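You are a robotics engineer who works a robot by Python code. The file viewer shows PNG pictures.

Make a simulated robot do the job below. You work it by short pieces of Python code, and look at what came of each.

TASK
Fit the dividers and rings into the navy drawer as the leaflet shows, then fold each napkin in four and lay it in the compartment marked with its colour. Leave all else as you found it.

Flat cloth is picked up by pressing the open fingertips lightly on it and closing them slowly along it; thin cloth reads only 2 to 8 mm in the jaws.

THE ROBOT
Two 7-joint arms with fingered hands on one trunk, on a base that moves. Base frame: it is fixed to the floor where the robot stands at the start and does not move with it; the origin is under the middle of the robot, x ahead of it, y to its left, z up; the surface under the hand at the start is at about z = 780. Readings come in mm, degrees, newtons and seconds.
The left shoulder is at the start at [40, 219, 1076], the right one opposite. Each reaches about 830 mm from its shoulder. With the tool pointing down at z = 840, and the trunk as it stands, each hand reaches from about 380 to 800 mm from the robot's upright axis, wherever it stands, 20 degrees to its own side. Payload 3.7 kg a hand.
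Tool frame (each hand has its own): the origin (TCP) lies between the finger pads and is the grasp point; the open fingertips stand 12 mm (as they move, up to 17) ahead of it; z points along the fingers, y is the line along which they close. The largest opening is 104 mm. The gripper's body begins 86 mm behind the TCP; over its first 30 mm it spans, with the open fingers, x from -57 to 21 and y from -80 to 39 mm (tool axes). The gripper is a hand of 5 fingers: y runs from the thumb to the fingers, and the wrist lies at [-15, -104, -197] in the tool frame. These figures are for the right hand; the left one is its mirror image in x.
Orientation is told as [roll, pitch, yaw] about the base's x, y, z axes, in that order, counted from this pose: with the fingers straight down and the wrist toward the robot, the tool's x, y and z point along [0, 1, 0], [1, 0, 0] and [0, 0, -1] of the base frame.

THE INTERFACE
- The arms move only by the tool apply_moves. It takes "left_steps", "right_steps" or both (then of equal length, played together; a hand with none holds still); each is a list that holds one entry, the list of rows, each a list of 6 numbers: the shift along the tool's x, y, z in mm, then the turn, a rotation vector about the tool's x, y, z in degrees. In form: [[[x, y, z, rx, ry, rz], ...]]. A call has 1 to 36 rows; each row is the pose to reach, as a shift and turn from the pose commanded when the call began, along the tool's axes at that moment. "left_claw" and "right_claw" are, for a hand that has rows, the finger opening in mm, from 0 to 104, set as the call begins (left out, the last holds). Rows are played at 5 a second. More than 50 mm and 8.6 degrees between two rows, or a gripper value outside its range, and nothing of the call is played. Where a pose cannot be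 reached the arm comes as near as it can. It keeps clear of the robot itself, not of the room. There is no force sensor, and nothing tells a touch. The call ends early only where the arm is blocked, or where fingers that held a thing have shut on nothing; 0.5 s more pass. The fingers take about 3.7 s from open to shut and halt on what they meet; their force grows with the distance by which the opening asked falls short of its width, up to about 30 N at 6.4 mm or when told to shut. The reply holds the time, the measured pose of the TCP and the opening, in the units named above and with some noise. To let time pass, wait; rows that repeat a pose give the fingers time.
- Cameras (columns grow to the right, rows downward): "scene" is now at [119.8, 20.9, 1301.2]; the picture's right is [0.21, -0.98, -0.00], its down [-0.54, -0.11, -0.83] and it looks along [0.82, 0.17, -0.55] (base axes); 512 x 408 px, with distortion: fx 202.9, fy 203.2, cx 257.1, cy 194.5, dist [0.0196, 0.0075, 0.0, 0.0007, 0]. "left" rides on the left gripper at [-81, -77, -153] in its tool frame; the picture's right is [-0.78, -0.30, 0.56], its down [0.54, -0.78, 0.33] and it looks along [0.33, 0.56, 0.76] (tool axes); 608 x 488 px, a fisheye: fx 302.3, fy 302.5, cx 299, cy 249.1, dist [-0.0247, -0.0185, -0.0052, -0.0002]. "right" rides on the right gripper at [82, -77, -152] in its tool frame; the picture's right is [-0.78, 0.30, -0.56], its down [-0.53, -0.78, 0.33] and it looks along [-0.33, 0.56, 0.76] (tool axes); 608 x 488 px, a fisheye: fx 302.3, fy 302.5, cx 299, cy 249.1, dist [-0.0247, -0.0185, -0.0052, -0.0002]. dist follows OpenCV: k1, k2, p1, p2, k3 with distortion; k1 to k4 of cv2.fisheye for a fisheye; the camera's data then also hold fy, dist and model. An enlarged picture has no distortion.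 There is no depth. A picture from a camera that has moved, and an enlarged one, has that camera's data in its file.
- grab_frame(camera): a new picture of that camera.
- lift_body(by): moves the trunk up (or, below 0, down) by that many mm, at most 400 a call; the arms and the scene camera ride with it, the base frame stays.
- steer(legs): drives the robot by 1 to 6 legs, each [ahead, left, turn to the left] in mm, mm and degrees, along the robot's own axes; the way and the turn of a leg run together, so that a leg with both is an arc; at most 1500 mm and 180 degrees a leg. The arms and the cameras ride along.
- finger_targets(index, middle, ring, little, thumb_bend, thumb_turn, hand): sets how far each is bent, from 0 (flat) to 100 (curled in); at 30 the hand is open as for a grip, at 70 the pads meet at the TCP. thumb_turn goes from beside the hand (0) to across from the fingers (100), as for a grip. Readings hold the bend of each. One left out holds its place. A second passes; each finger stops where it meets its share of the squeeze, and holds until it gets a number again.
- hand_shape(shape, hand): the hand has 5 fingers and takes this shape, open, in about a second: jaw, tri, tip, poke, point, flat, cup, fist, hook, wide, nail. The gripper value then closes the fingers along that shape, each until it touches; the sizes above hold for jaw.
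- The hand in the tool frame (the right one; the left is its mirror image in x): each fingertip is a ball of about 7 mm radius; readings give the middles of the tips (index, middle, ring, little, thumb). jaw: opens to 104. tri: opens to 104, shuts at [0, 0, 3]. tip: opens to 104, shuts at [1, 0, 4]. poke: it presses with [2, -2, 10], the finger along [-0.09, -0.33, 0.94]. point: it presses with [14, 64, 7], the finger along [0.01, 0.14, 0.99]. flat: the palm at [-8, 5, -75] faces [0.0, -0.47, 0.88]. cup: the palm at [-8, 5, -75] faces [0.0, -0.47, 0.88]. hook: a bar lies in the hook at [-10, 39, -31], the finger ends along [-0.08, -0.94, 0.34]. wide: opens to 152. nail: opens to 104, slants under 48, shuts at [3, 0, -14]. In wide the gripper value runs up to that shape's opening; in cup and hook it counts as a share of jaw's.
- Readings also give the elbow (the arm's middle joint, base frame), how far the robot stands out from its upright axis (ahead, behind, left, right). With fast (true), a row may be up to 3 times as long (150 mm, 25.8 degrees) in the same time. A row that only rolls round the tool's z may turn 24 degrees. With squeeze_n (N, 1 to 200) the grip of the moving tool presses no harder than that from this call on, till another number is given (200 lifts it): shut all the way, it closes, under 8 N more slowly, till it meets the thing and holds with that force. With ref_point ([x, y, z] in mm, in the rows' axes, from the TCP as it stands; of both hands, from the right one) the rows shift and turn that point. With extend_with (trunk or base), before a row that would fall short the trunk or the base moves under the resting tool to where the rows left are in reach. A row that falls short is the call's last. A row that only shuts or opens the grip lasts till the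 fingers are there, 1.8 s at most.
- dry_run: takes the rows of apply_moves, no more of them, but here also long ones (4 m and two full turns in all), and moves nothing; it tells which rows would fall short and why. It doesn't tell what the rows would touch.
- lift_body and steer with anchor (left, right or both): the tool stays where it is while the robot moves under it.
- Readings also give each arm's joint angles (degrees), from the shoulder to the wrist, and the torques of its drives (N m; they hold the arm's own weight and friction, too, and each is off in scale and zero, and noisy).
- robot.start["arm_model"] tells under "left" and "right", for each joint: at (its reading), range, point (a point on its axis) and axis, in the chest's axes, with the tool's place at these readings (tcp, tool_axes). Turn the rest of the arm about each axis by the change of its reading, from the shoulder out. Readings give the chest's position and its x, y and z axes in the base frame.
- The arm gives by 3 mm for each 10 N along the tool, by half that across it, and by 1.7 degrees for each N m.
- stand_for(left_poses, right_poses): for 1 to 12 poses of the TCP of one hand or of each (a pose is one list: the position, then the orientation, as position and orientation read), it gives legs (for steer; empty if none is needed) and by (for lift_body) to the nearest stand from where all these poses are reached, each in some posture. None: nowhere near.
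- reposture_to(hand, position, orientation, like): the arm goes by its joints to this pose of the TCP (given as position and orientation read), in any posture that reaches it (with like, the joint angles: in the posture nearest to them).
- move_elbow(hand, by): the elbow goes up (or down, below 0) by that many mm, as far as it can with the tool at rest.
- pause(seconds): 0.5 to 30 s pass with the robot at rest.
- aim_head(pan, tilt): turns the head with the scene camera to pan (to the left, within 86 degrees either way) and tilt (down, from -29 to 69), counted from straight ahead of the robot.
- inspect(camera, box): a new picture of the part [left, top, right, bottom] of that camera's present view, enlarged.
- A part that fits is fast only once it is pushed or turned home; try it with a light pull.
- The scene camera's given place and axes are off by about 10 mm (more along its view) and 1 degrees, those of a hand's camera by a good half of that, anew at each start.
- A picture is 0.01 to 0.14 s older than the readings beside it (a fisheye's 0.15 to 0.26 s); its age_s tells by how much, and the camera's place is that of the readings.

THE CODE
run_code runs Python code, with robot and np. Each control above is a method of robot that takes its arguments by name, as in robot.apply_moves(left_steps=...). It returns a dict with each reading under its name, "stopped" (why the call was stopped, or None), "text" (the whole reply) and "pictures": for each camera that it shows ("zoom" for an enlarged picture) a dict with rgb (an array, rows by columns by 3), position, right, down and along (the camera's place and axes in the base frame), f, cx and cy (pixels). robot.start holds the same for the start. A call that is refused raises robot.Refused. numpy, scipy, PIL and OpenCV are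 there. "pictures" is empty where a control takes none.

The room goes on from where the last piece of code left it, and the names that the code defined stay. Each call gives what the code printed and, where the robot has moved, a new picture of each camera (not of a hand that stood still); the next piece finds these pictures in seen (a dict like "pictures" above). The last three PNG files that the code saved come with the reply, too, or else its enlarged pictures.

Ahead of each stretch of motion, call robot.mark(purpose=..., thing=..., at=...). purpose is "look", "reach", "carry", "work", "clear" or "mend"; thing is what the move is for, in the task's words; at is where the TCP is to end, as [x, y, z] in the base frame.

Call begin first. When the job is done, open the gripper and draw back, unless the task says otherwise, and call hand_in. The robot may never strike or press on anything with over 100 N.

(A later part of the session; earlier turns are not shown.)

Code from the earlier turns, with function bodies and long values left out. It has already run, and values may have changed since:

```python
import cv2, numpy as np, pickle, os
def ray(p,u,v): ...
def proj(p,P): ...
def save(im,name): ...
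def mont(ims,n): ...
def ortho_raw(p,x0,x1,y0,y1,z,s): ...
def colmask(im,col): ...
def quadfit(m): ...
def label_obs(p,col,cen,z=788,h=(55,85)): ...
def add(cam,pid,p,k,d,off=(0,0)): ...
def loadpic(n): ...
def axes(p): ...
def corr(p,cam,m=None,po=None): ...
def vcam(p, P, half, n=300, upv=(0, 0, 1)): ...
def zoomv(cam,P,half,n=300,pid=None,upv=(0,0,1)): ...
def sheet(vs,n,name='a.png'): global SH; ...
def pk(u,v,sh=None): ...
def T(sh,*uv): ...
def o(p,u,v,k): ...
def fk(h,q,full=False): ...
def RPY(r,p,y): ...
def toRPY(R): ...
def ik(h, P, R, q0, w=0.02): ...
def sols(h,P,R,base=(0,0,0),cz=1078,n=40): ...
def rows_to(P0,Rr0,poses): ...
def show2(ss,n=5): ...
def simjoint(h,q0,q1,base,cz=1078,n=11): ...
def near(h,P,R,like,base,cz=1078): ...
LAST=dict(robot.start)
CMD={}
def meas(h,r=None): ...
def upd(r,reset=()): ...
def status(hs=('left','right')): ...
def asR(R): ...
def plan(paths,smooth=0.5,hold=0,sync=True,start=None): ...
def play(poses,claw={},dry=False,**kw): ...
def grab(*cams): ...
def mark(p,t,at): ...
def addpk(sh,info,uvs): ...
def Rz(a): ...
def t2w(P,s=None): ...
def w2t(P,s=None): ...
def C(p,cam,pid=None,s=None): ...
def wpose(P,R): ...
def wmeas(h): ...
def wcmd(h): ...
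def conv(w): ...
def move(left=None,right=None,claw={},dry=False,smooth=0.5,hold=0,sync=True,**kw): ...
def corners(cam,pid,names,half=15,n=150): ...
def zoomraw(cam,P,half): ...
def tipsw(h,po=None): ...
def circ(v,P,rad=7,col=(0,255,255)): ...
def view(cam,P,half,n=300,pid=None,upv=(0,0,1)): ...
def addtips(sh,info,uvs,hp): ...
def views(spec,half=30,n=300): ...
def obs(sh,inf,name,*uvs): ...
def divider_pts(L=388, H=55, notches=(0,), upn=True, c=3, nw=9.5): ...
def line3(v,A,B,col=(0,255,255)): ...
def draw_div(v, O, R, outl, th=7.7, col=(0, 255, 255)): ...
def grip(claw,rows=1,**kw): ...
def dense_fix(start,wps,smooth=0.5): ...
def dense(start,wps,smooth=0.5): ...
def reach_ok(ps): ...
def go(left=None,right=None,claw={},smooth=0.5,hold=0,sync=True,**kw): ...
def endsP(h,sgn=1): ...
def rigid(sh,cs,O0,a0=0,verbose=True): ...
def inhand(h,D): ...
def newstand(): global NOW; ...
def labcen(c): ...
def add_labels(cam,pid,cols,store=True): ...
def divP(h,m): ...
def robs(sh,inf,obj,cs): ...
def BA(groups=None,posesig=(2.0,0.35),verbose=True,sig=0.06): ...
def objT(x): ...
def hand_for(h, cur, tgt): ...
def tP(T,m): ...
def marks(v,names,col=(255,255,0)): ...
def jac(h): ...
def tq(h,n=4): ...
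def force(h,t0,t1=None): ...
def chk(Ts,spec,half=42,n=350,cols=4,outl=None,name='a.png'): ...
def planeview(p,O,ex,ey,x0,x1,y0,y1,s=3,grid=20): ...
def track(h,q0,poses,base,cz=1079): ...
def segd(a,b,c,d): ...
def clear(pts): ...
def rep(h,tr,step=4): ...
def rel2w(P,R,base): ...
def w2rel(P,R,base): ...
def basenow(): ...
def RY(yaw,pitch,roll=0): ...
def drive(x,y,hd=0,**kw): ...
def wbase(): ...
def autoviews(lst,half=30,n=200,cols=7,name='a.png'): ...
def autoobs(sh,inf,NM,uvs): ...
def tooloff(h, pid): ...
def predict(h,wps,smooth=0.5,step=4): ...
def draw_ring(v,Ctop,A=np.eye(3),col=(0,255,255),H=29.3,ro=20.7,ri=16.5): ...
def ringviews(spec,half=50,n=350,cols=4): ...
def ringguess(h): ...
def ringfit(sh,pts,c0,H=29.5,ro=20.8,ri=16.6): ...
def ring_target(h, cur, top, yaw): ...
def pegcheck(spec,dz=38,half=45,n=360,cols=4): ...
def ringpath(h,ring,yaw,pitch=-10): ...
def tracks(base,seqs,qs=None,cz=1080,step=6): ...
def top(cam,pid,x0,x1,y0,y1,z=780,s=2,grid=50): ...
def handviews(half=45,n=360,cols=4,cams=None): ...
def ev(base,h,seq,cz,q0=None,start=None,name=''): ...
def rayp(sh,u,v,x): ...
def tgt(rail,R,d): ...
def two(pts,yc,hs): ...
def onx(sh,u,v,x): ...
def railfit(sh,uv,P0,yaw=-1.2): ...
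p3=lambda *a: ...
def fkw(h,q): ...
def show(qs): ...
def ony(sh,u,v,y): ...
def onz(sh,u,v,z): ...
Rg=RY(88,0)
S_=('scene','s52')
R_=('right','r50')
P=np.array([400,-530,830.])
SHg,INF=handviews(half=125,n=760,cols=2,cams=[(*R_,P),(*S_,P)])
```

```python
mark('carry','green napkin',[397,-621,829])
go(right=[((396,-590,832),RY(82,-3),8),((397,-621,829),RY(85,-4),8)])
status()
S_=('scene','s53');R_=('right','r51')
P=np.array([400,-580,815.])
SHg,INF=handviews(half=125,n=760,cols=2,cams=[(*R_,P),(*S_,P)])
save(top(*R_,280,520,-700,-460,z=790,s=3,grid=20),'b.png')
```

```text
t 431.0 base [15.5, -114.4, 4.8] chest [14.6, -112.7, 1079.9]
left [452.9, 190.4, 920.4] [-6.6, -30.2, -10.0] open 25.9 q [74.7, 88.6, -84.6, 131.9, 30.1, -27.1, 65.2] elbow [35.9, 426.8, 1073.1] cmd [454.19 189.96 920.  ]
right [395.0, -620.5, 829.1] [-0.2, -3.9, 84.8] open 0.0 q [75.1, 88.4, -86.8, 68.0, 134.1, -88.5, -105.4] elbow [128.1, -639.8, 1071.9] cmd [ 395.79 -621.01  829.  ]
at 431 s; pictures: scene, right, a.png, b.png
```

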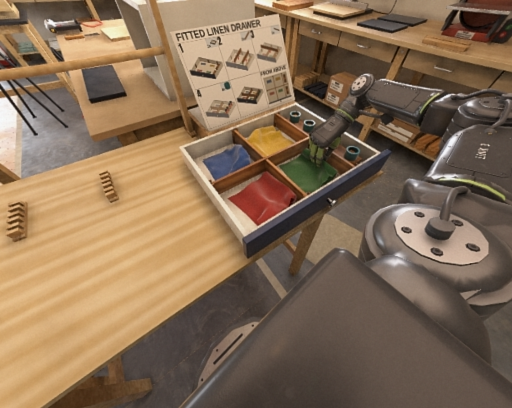

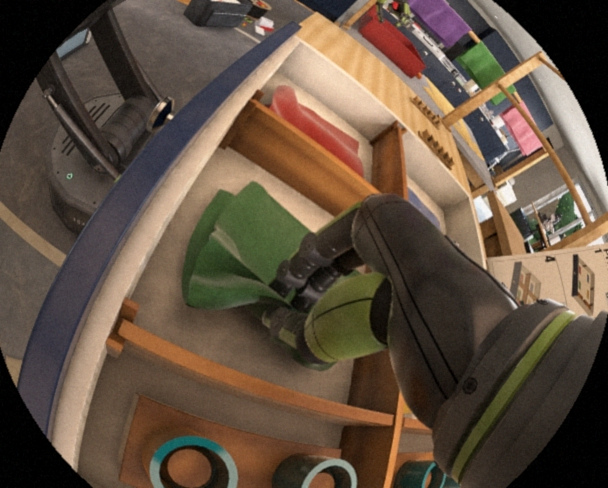

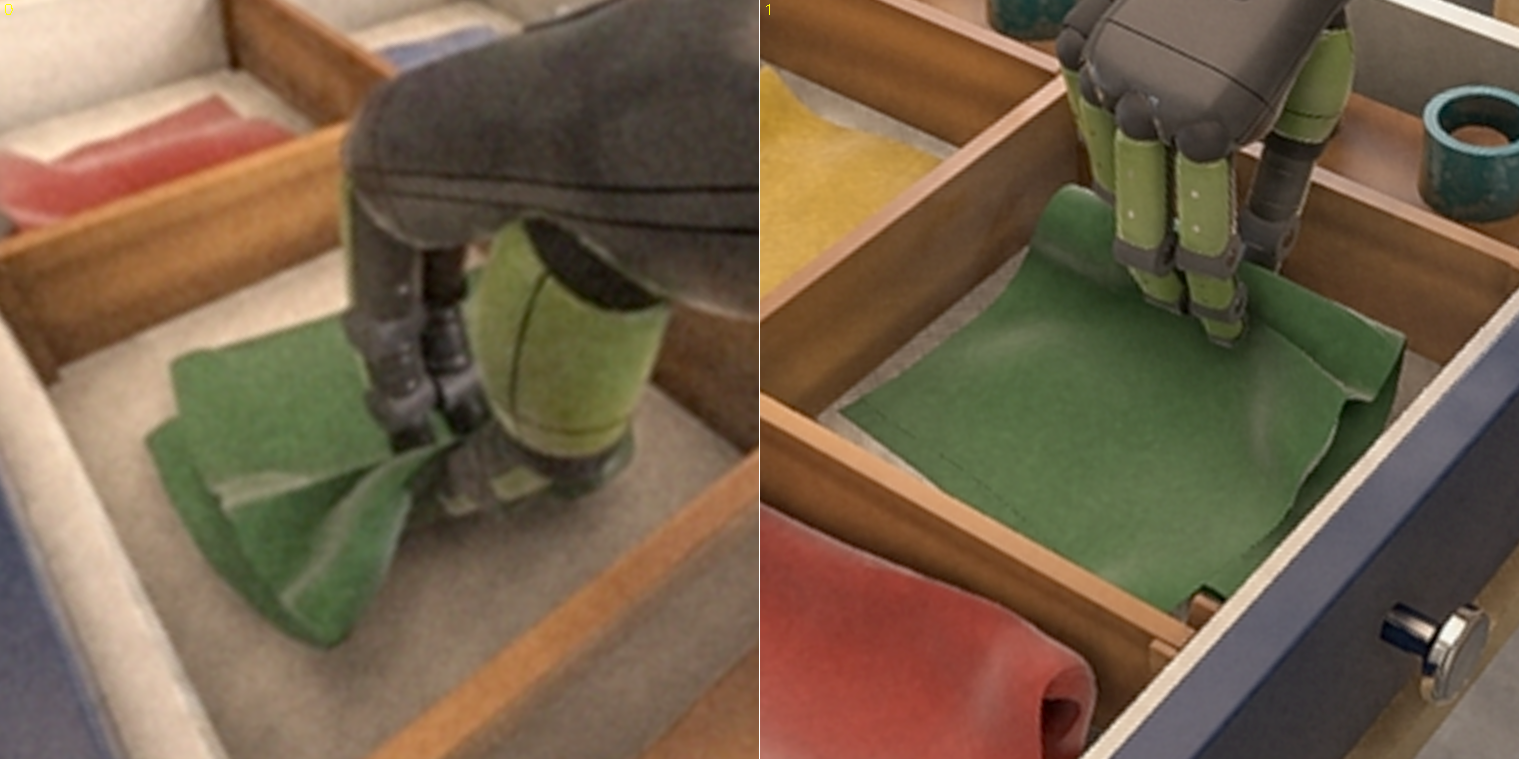

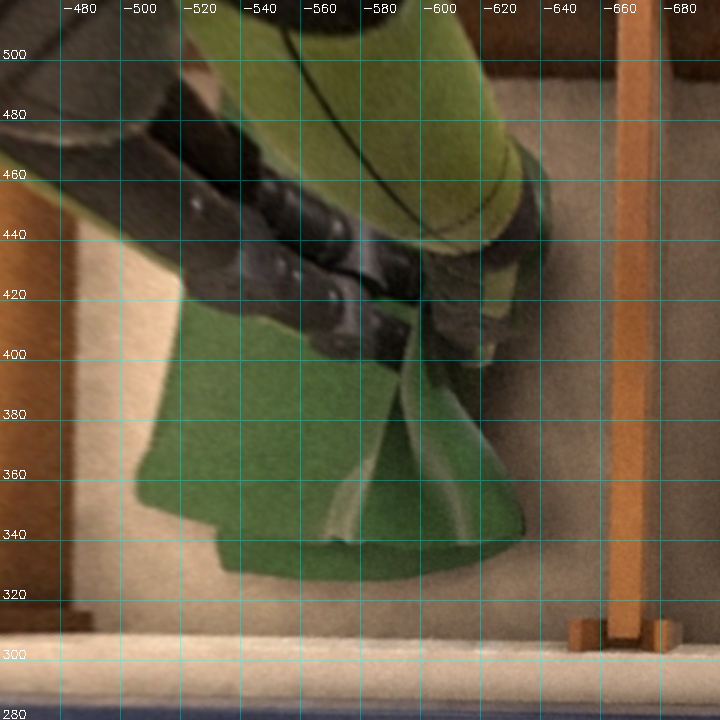

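```python
mark('clear','green napkin',[405,-615,925])
Rr=RY(85,-4)
go(right=[((397,-622,826),Rr,3),((397,-622,826),Rr,-2),((397,-628,848),Rr,8),((398,-640,872),Rr,12),((405,-615,925),RY(80,-4),20)],claw={'right':28})
status()
S_=('scene','s54');R_=('right','r52')
SHg,INF=handviews(half=125,n=760,cols=2,cams=[(*R_,P),(*S_,P)])
save(top(*R_,280,520,-700,-460,z=792,s=3,grid=20),'b.png')
```

```text
t 434.7 base [15.5, -114.4, 4.8] chest [14.6, -112.7, 1079.9]
left [452.9, 190.5, 920.3] [-6.6, -30.2, -10.0] open 25.9 q [74.7, 88.6, -84.6, 131.9, 30.1, -27.1, 65.2] elbow [35.9, 426.8, 1073.1] cmd [454.19 189.96 920.  ]
right [403.1, -614.3, 925.1] [0.0, -4.0, 79.9] open 26.8 q [83.0, 89.9, -76.0, 70.9, 129.0, -97.7, -88.8] elbow [120.0, -642.0, 1079.8] cmd [ 403.79 -615.02  925.  ]
at 435 s; pictures: scene, right, a.png, b.png
```

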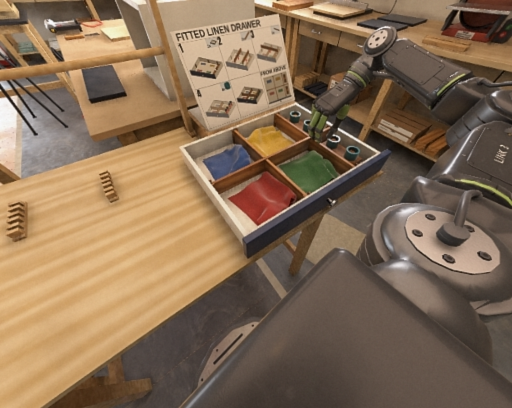

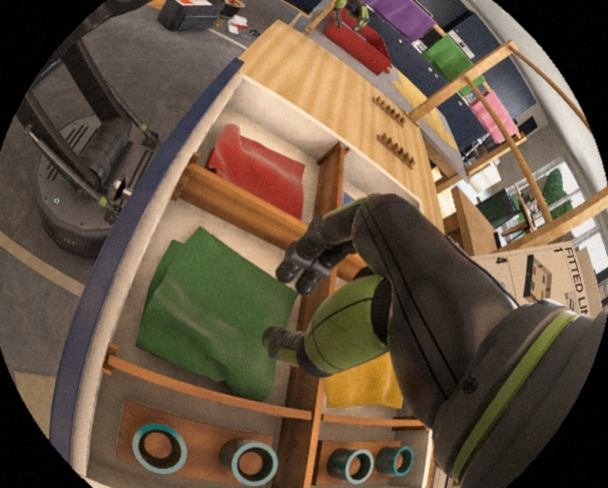

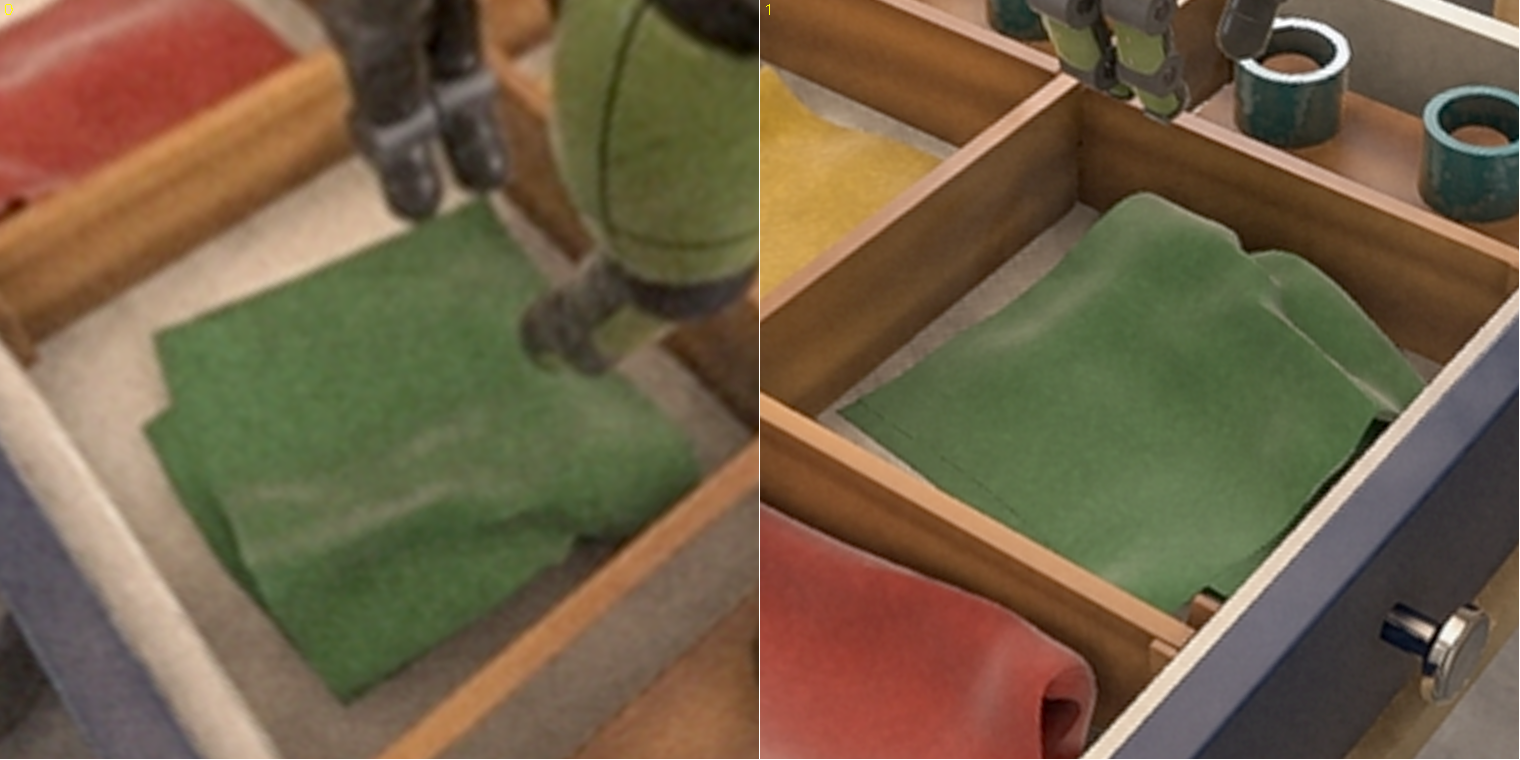

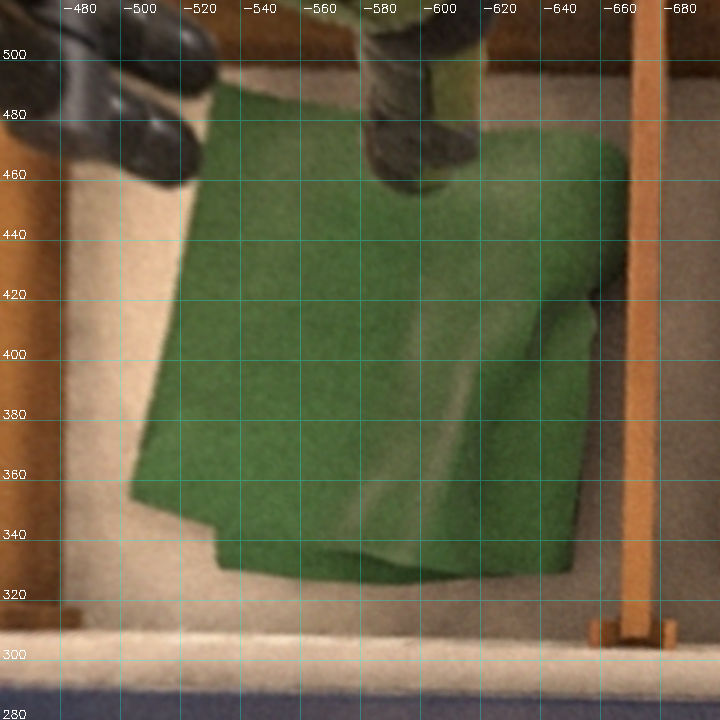

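```python
Rs=RY(-2,0,-5)
w=[((500,-520,935),RY(40,-2),25,8),((602,-443,890),Rs,22,8),((603,-443,850),Rs,12),((603,-443,801),Rs,9),((593,-443,801),Rs,3),((593,-443,900),Rs,20)]
predict('right',w,step=3)
ev(basenow(),'right',conv(w),LAST['chest position'][2],start=CMD['right'],name='mend')
print(reach_ok(plan({'right':conv(w)})))
```

```text
right min clear 709 max err 0.0
   q [ 83.  90. -76.  71. 129. -97. -87.] elbow [ 121. -642. 1081.] clear 709
   q [ 84.  90. -75.  84. 124. -78. -61.] elbow [ 119. -642. 1081.] clear 709
   q [ 84.  86. -75.  94. 106. -63. -26.] elbow [ 141. -638. 1079.] clear 709
   q [ 84.  77. -78.  99.  80. -60.  12.] elbow [ 188. -624. 1074.] clear 709
   q [ 84.  65. -81.  96.  61. -67.  40.] elbow [ 246. -593. 1066.] clear 709
   q [ 81.  65. -83.  96.  58. -63.  43.] elbow [ 248. -592. 1056.] clear 709
   q [ 78.  64. -84.  95.  55. -60.  45.] elbow [ 249. -590. 1048.] clear 709
   q [ 76.  64. -85.  94.  53. -58.  47.] elbow [ 249. -589. 1041.] clear 709
   q [ 76.  65. -85.  97.  53. -58.  47.] elbow [ 243. -593. 1043.] clear 709
   q [ 82.  66. -83.  98.  58. -65.  43.] elbow [ 241. -596. 1060.] clear 709
   q [ 86.  66. -81.  98.  62. -70.  41.] elbow [ 242. -596. 1070.] clear 709
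   q [ 86.  66. -81.  98.  62. -70.  41.] elbow [ 242. -596. 1070.] clear 709
mend      r err   0.0 margin   18(j6) clear  709 q [ 86  66 -81  98  62 -70  41] el [ 242 -596 1070]
True
at 435 s; pictures: scene
```

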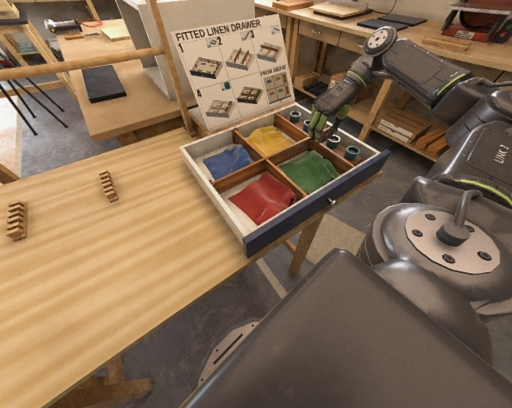

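```python
mark('mend','blue napkin',[603,-443,802])
go(right=[((500,-520,935),RY(40,-2),25,8),((602,-443,892),Rs,22,8),((603,-443,868),Rs,12)],claw={'right':66},squeeze_n=8)
status();print(tipsw('right'))
S_=('scene','s55');R_=('right','r53')
P=np.array([590,-415,810.])
SHg,INF=handviews(half=100,n=760,cols=2,cams=[(*R_,P),(*S_,P)])
save(top(*R_,480,720,-500,-260,z=792,s=3,grid=20),'b.png')
```

```text
t 438.2 base [15.5, -114.4, 4.8] chest [15.0, -112.3, 1080.0]
left [453.3, 190.8, 920.1] [-6.7, -30.2, -10.0] open 25.9 q [72.4, 88.6, -82.3, 131.9, 30.2, -27.1, 65.1] elbow [36.1, 427.0, 1072.0] cmd [454.19 189.96 920.  ]
right [601.9, -442.7, 868.1] [-4.8, 0.0, -1.9] open 66.8 q [85.2, 64.9, -86.2, 95.9, 60.0, -63.9, 42.7] elbow [248.0, -592.0, 1067.1] cmd [ 601.87 -443.12  868.  ]
[[ 643.08 -435.45  863.38]
 [ 642.6  -453.13  864.36]
 [ 595.18 -462.16  924.86]
 [ 593.3  -473.74  933.26]
 [ 562.35 -441.27  864.29]]
at 438 s; pictures: scene, right, a.png, b.png
```

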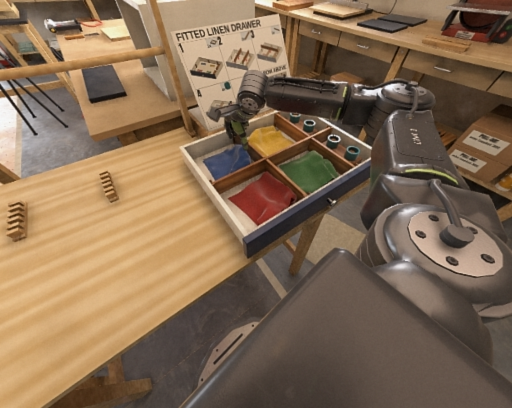

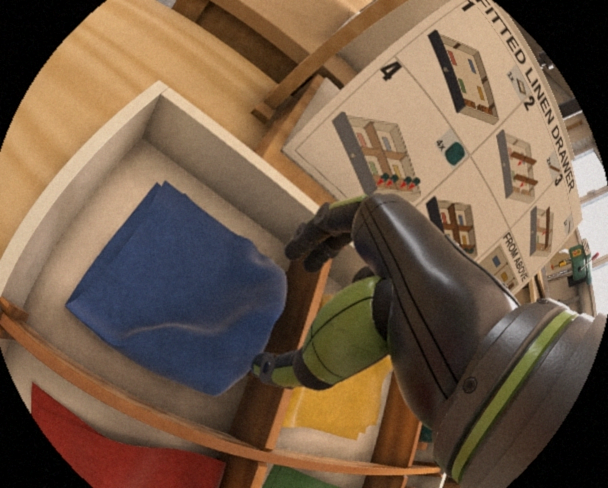

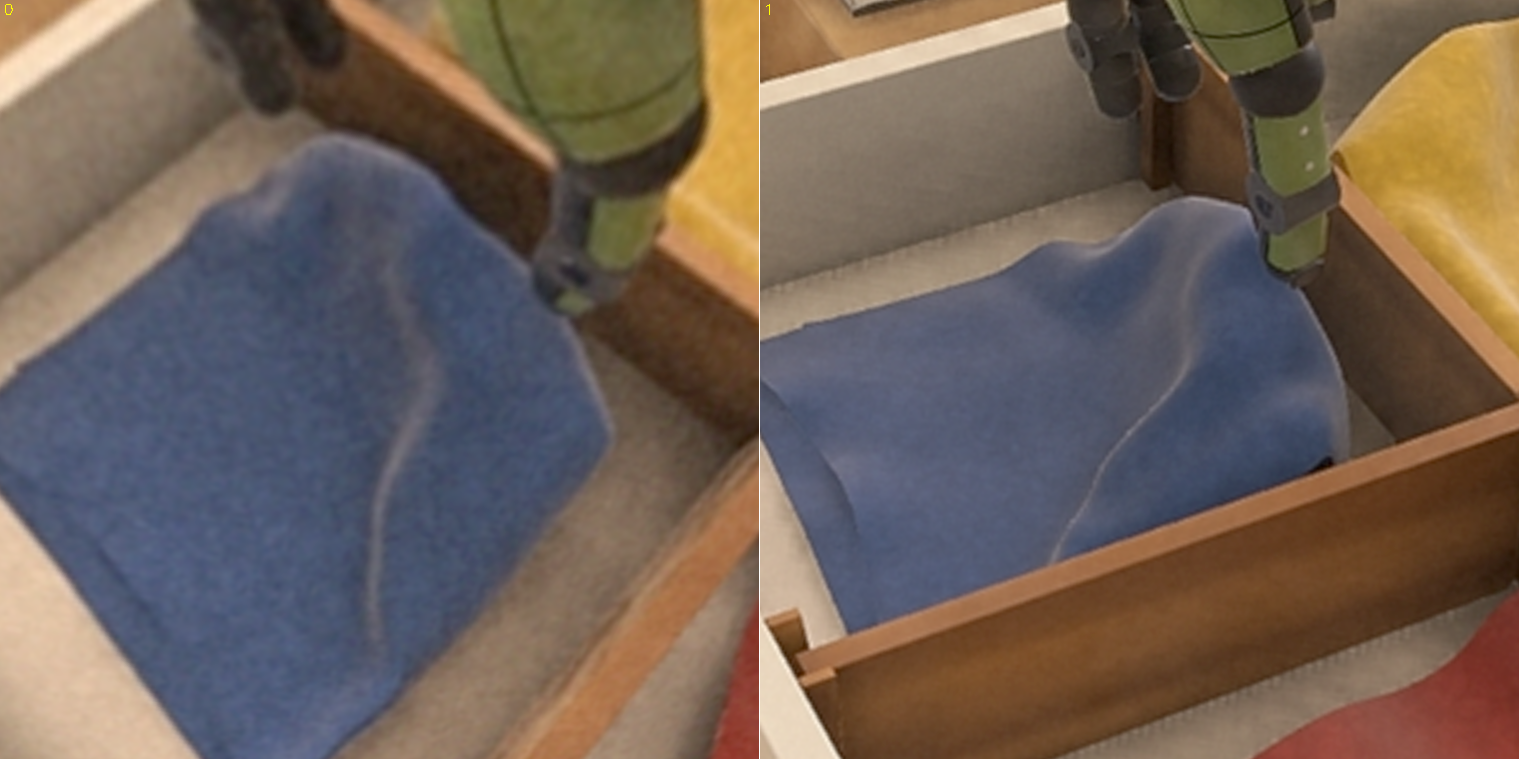

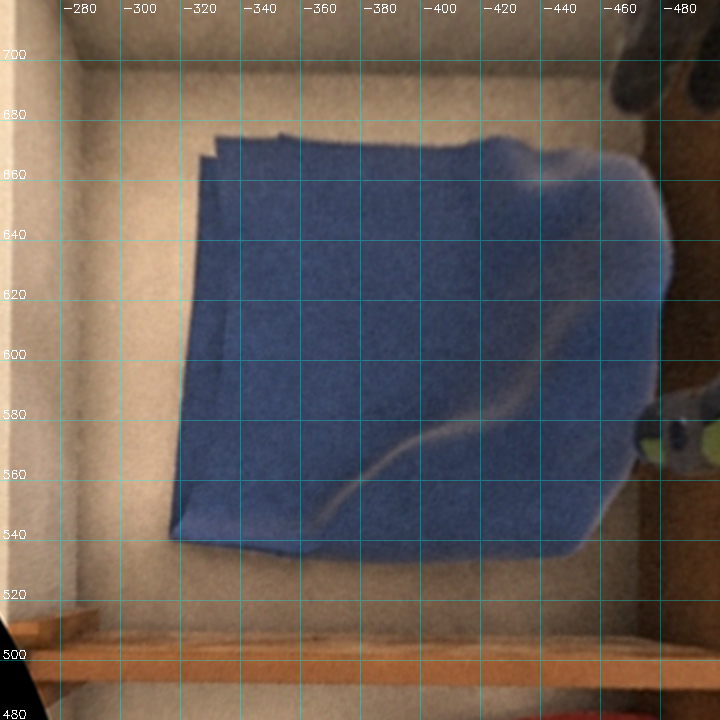

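```python
go(right=[((602,-441,840),Rs,10),((602,-441,812),Rs,8),((602,-441,812),Rs,-1)],claw={'right':77})
TQ={'right':np.array(LAST['right_joint torques'])}
go(right=[((602,-441,801.5),Rs,4)])
status();print(np.round(force('right',TQ['right']),1));print(tipsw('right'))
S_=('scene','s56');R_=('right','r54')
SHg,INF=handviews(half=100,n=760,cols=2,cams=[(*R_,P),(*S_,P)])
```

```text
t 441.8 base [15.5, -114.4, 4.8] chest [14.7, -112.1, 1080.0]
left [453.0, 190.9, 920.1] [-6.7, -30.2, -10.0] open 25.9 q [72.4, 88.6, -82.3, 131.9, 30.2, -27.1, 65.1] elbow [36.1, 427.0, 1072.0] cmd [454.19 189.96 920.  ]
right [600.7, -440.4, 802.8] [-4.8, 0.0, -1.9] open 74.5 q [79.4, 63.7, -90.4, 94.4, 53.9, -56.0, 48.1] elbow [250.9, -588.9, 1048.9] cmd [ 600.87 -441.12  801.5 ]
[-0.6 -0.4  3.5]
[[ 648.29 -432.79  797.73]
 [ 647.81 -450.73  799.14]
 [ 593.98 -459.86  859.56]
 [ 592.1  -471.44  867.96]
 [ 555.04 -439.03  800.72]]
at 442 s; pictures: scene, right, a.png
```

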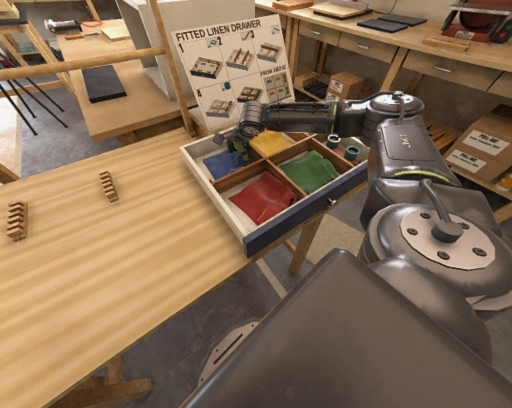

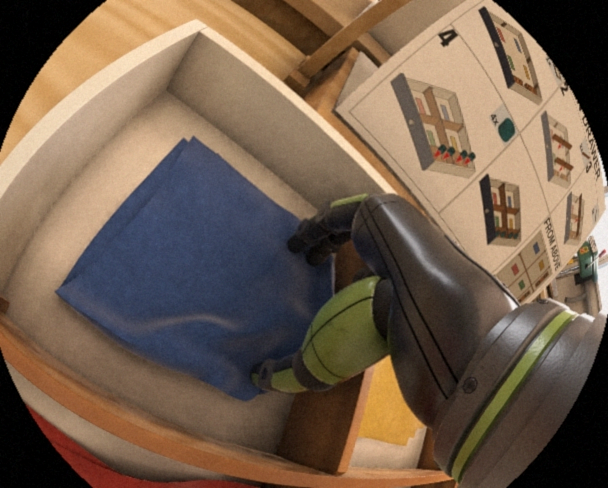

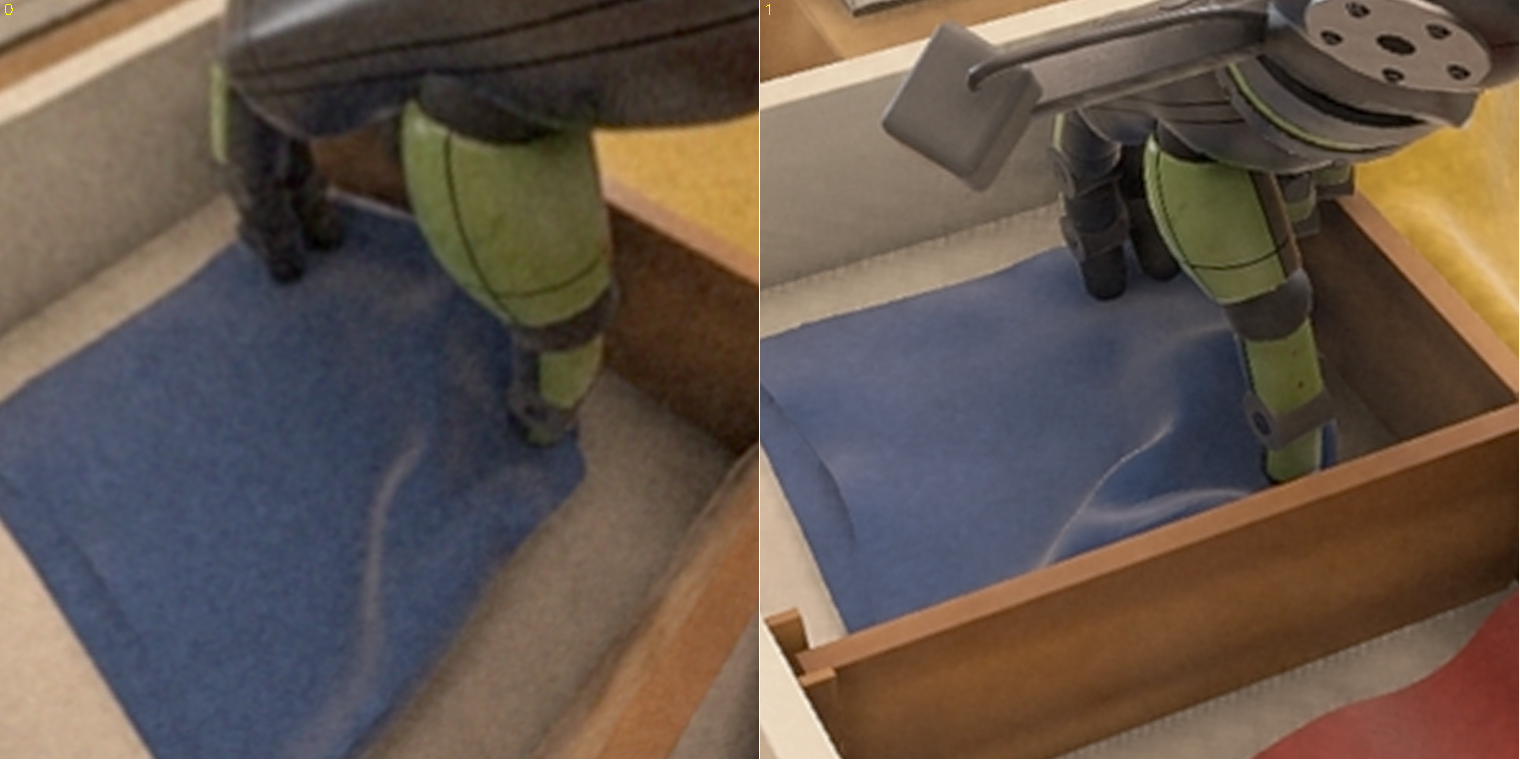

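```python
mark('mend','blue napkin',[596,-441,801])
Rs2=RY(-2,-1,-5)
go(right=[((601,-441,800.3),Rs2,1.5),((596,-441,800.3),Rs2,1.5),((596,-441,800.3),Rs2,-2)],claw={'right':101},squeeze_n=10)
status();print(np.round(force('right',TQ['right']),1));print(tipsw('right'))
mark('clear','blue napkin',[590,-441,890])
go(right=[((596,-441,830),Rs2,8),((590,-441,890),Rs2,18)])
S_=('scene','s57');R_=('right','r55')
SHg,INF=handviews(half=110,n=760,cols=2,cams=[(*R_,P),(*S_,P)])
save(top(*R_,480,720,-500,-260,z=792,s=3,grid=20),'b.png')
```

```text
t 443.7 base [15.5, -114.4, 4.8] chest [14.8, -112.1, 1079.9]
left [453.1, 190.9, 920.1] [-6.7, -30.2, -10.0] open 25.9 q [72.4, 88.6, -82.3, 131.9, 30.2, -27.1, 65.1] elbow [36.1, 427.0, 1072.0] cmd [454.19 189.96 920.  ]
right [594.6, -439.8, 801.9] [-5.0, -0.9, -1.8] open 94.3 q [78.8, 64.9, -90.3, 96.7, 51.8, -55.8, 50.0] elbow [245.0, -593.0, 1048.1] cmd [ 594.87 -441.11  800.3 ]
[ 0.  -0.   3.7]
[[ 653.63 -432.49  798.81]
 [ 654.38 -449.89  799.95]
 [ 587.03 -459.05  858.61]
 [ 586.48 -469.35  866.93]
 [ 539.16 -438.89  799.29]]
at 447 s; pictures: scene, right, a.png, b.png
```

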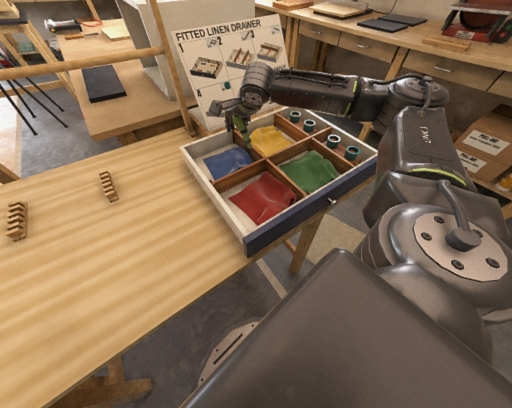

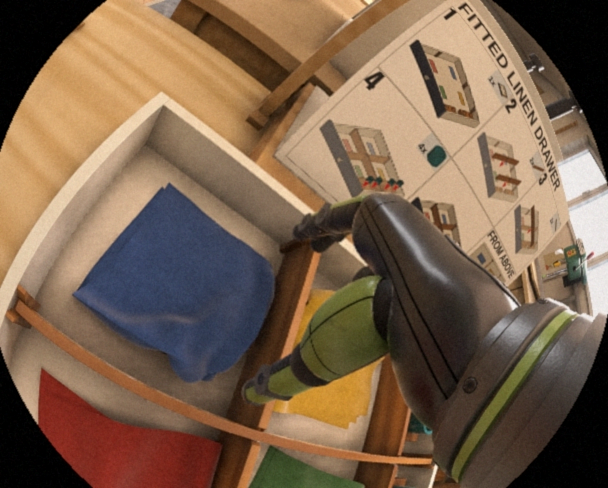

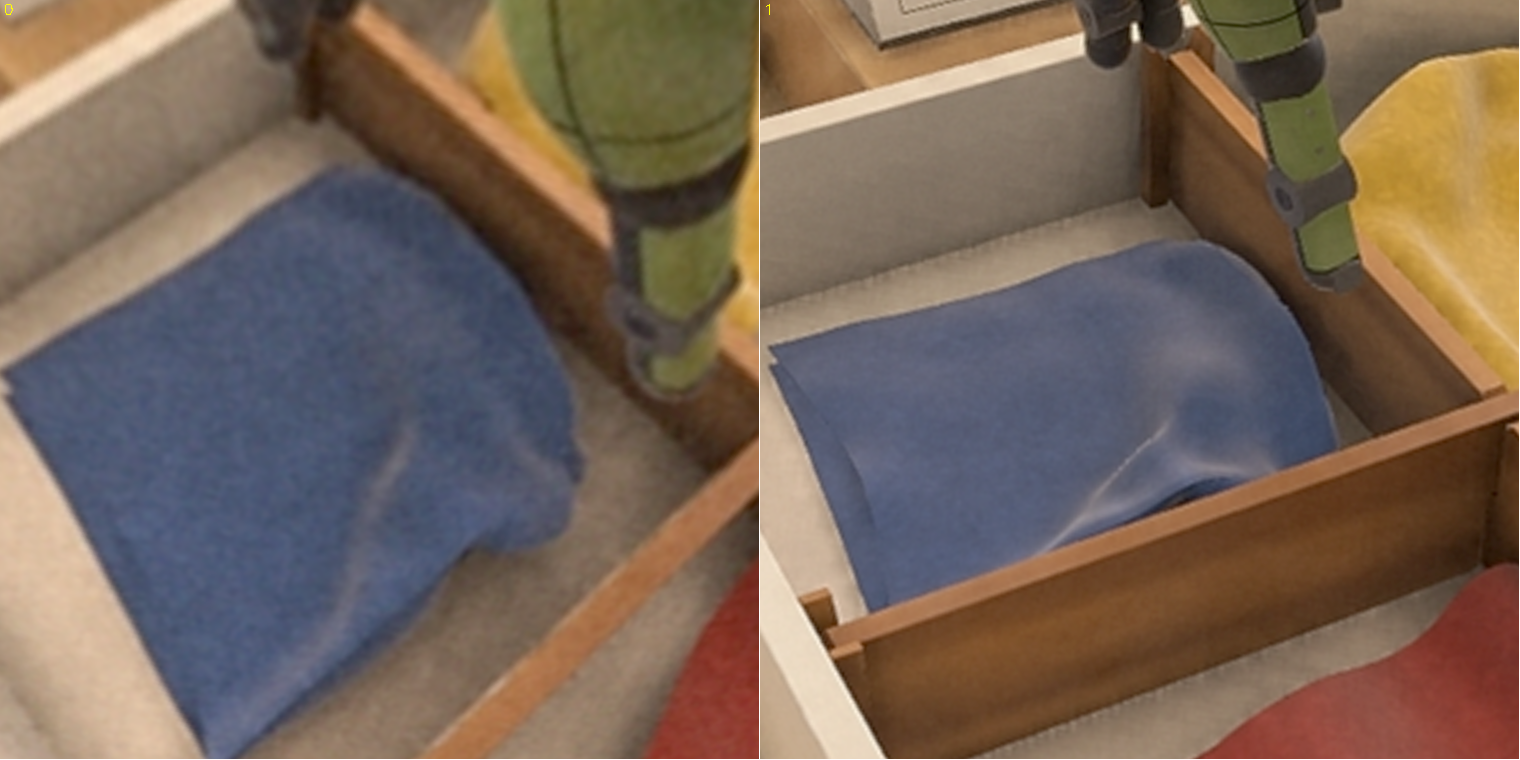

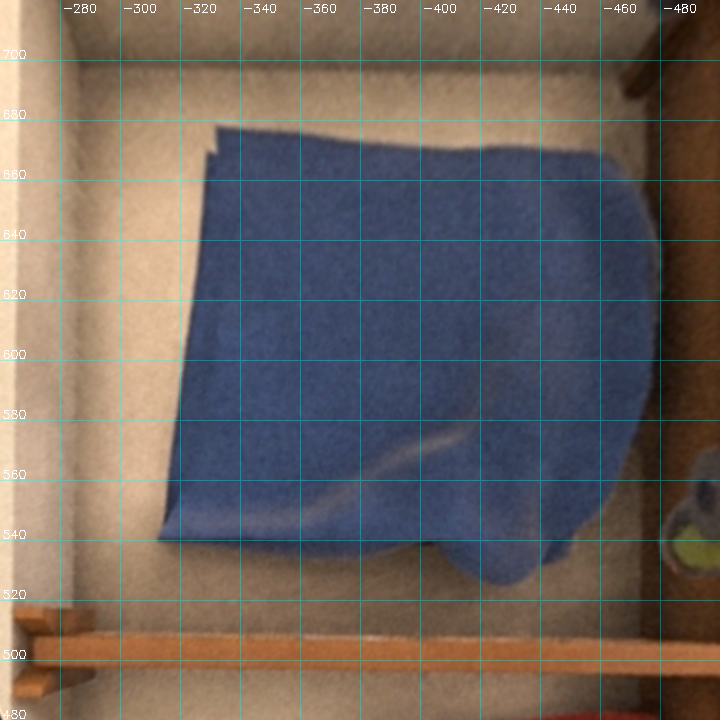

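```python
for nm,*uv in (('ridge',(408,425),(1167,423)),('crease arch',(470,547),(1190,487)),('spine mid',(520,285),(1280,295)),('spine far',(345,166),(1170,240))):
    print(nm,T(SHg,*uv))
vs,inf=views([(*S_,(560,-410,805)),(*R_,(550,-410,805)),(*R_,(540,-330,800)),(*R_,(670,-340,795))],half=55,n=640)
for v in vs: v['rgb']=np.clip(255*(v['rgb']/255.)**0.55,0,255).astype(np.uint8)
SH2=sheet(vs,2,'b.png')
vs,inf=views([(*S_,(490,-500,815))],half=300,n=1300)
sheet(vs,1,'a.png')
```

```text
ridge (array([ 575.32, -414.55,  804.68]), [1.4, 1.4])
crease arch (array([ 536.34, -400.52,  817.81]), [1.6, 1.6])
spine mid (array([ 577.34, -453.7 ,  836.33]), [0.4, 0.4])
spine far (array([ 665.07, -465.04,  792.51]), [0.1, 0.1])
at 447 s; pictures: b.png, a.png
```

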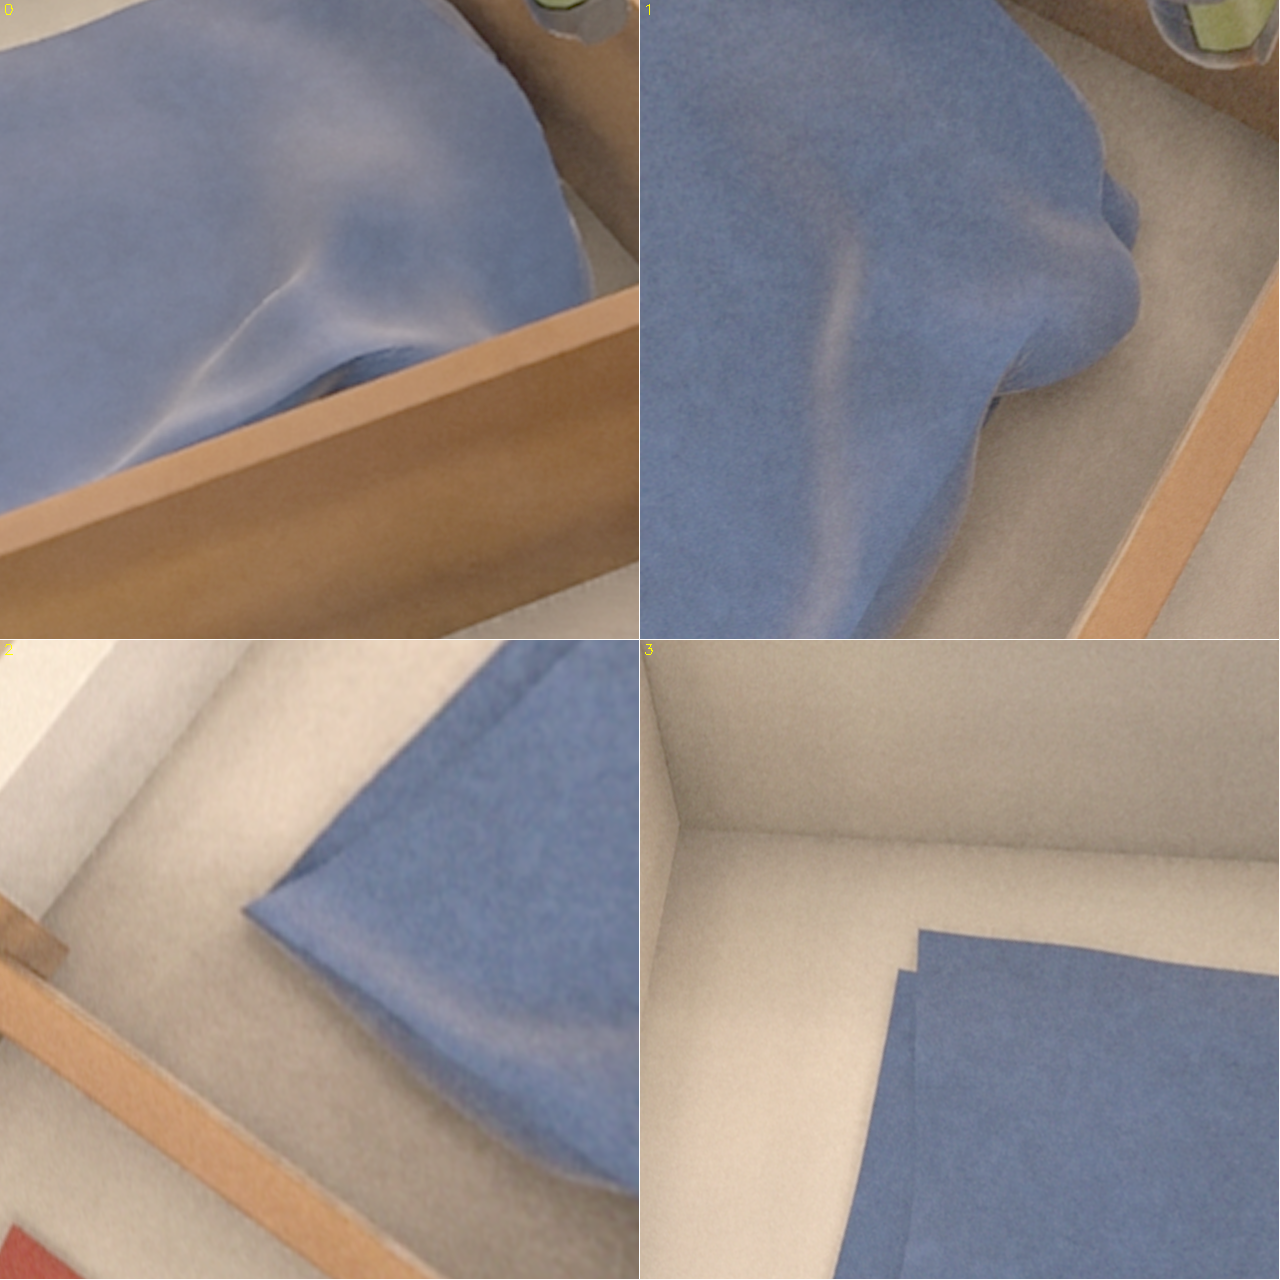

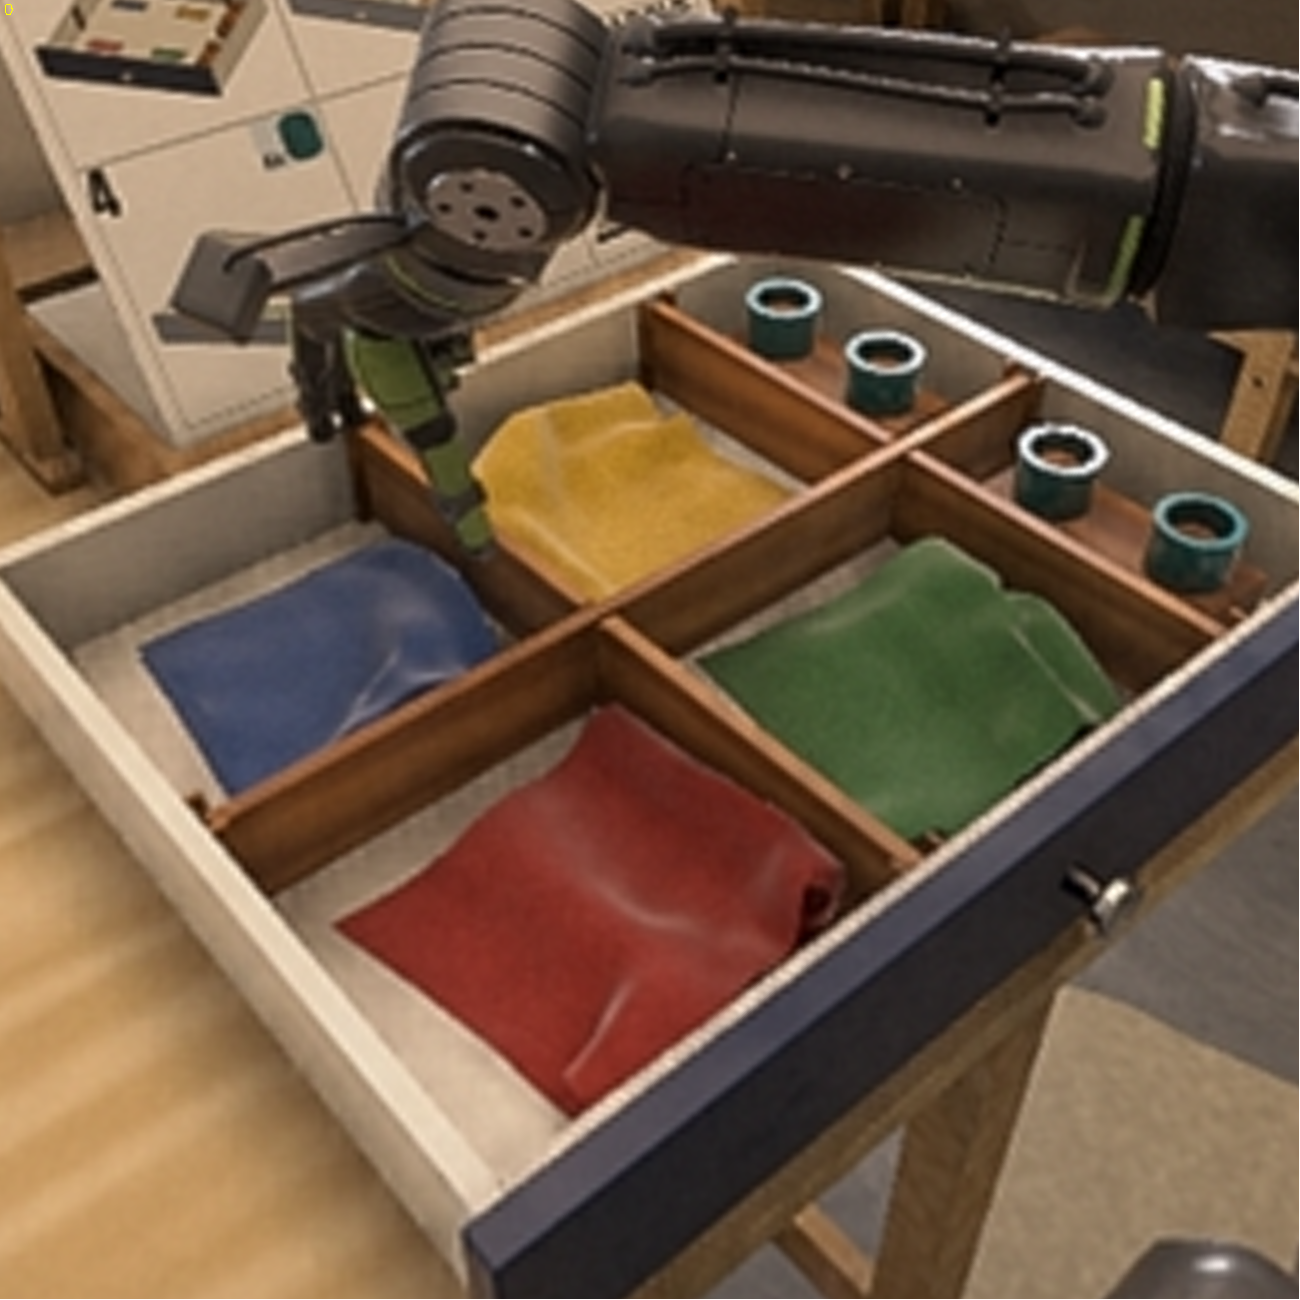

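```python
def mask(im,col):
    h=cv2.cvtColor(cv2.GaussianBlur(im,(5,5),0),cv2.COLOR_RGB2HSV);H,S,V=[h[...,i].astype(int) for i in range(3)]
    m={'blue':(H>100)&(H<130)&(S>40),'green':(H>40)&(H<80)&(S>50),'yellow':(H>17)&(H<28)&(S>140)&(V>120),'red':((H<5)|(H>172))&(S>110)}[col]
    m=cv2.morphologyEx(m.astype(np.uint8),cv2.MORPH_OPEN,np.ones((5,5)));m=cv2.morphologyEx(m,cv2.MORPH_CLOSE,np.ones((9,9)))
    c=max(cv2.findContours(m,cv2.RETR_EXTERNAL,cv2.CHAIN_APPROX_NONE)[0],key=cv2.contourArea)[:,0].astype(float);return c
def outline3d(vA,vB,col,sel,step=25):
    cA=mask(vA['rgb'],col);cB=mask(vB['rgb'],col)
    for u,v in cA[::step]:
        o,d=ray(vA,u,v);zs=np.arange(785,860,0.5);X=o+np.outer((zs-o[2])/d[2],d)
        if not sel(X[10]): continue
        uv=proj(vB,X);sd=np.array([cv2.pointPolygonTest(cB.astype(np.float32),tuple(map(float,p)),True) for p in uv])
        k=np.where(np.diff(np.sign(sd))!=0)[0]
        print(np.round(X[10]),[np.round(X[i]).tolist() for i in k])
vs,inf=views([(*R_,(600,-400,810)),(*S_,(600,-400,810))],half=130,n=700)
outline3d(vs[0],vs[1],'blue',lambda X:X[1]<-440)
save(top(*R_,480,720,-720,-460,z=790,s=4,grid=20),'b.png')
```

```text
[ 668. -457.  790.] [[669.0, -458.0, 788.0]]
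[ 668. -444.  790.] [[669.0, -445.0, 788.0]]
[ 538. -449.  790.] [[536.0, -439.0, 813.0]]
[ 547. -454.  790.] [[545.0, -449.0, 804.0]]
[ 554. -462.  790.] [[553.0, -459.0, 796.0]]
[ 564. -467.  790.] [[562.0, -462.0, 800.0], [562.0, -461.0, 802.0], [561.0, -461.0, 802.0]]
[ 574. -472.  790.] [[569.0, -462.0, 810.0], [560.0, -443.0, 847.0], [559.0, -442.0, 850.0], [559.0, -441.0, 851.0]]
[ 585. -475.  790.] [[580.0, -467.0, 806.0], [577.0, -461.0, 818.0], [577.0, -461.0, 818.0], [576.0, -460.0, 820.0], [576.0, -460.0, 820.0], [575.0, -459.0, 823.0], [575.0, -457.0, 826.0], [574.0, -457.0, 826.0], [574.0, -456.0, 828.0], [574.0, -456.0, 828.0]]
[ 596. -479.  790.] []
[ 609. -479.  790.] [[604.0, -471.0, 804.0], [603.0, -471.0, 804.0], [603.0, -470.0, 806.0]]
[ 621. -478.  790.] [[615.0, -471.0, 804.0]]
[ 634. -477.  790.] [[626.0, -469.0, 806.0]]
[ 647. -476.  790.] [[641.0, -470.0, 801.0]]
[ 658. -469.  790.] [[655.0, -467.0, 795.0]]
[ 665. -461.  790.] [[667.0, -462.0, 787.0]]
at 447 s; pictures: b.png
```

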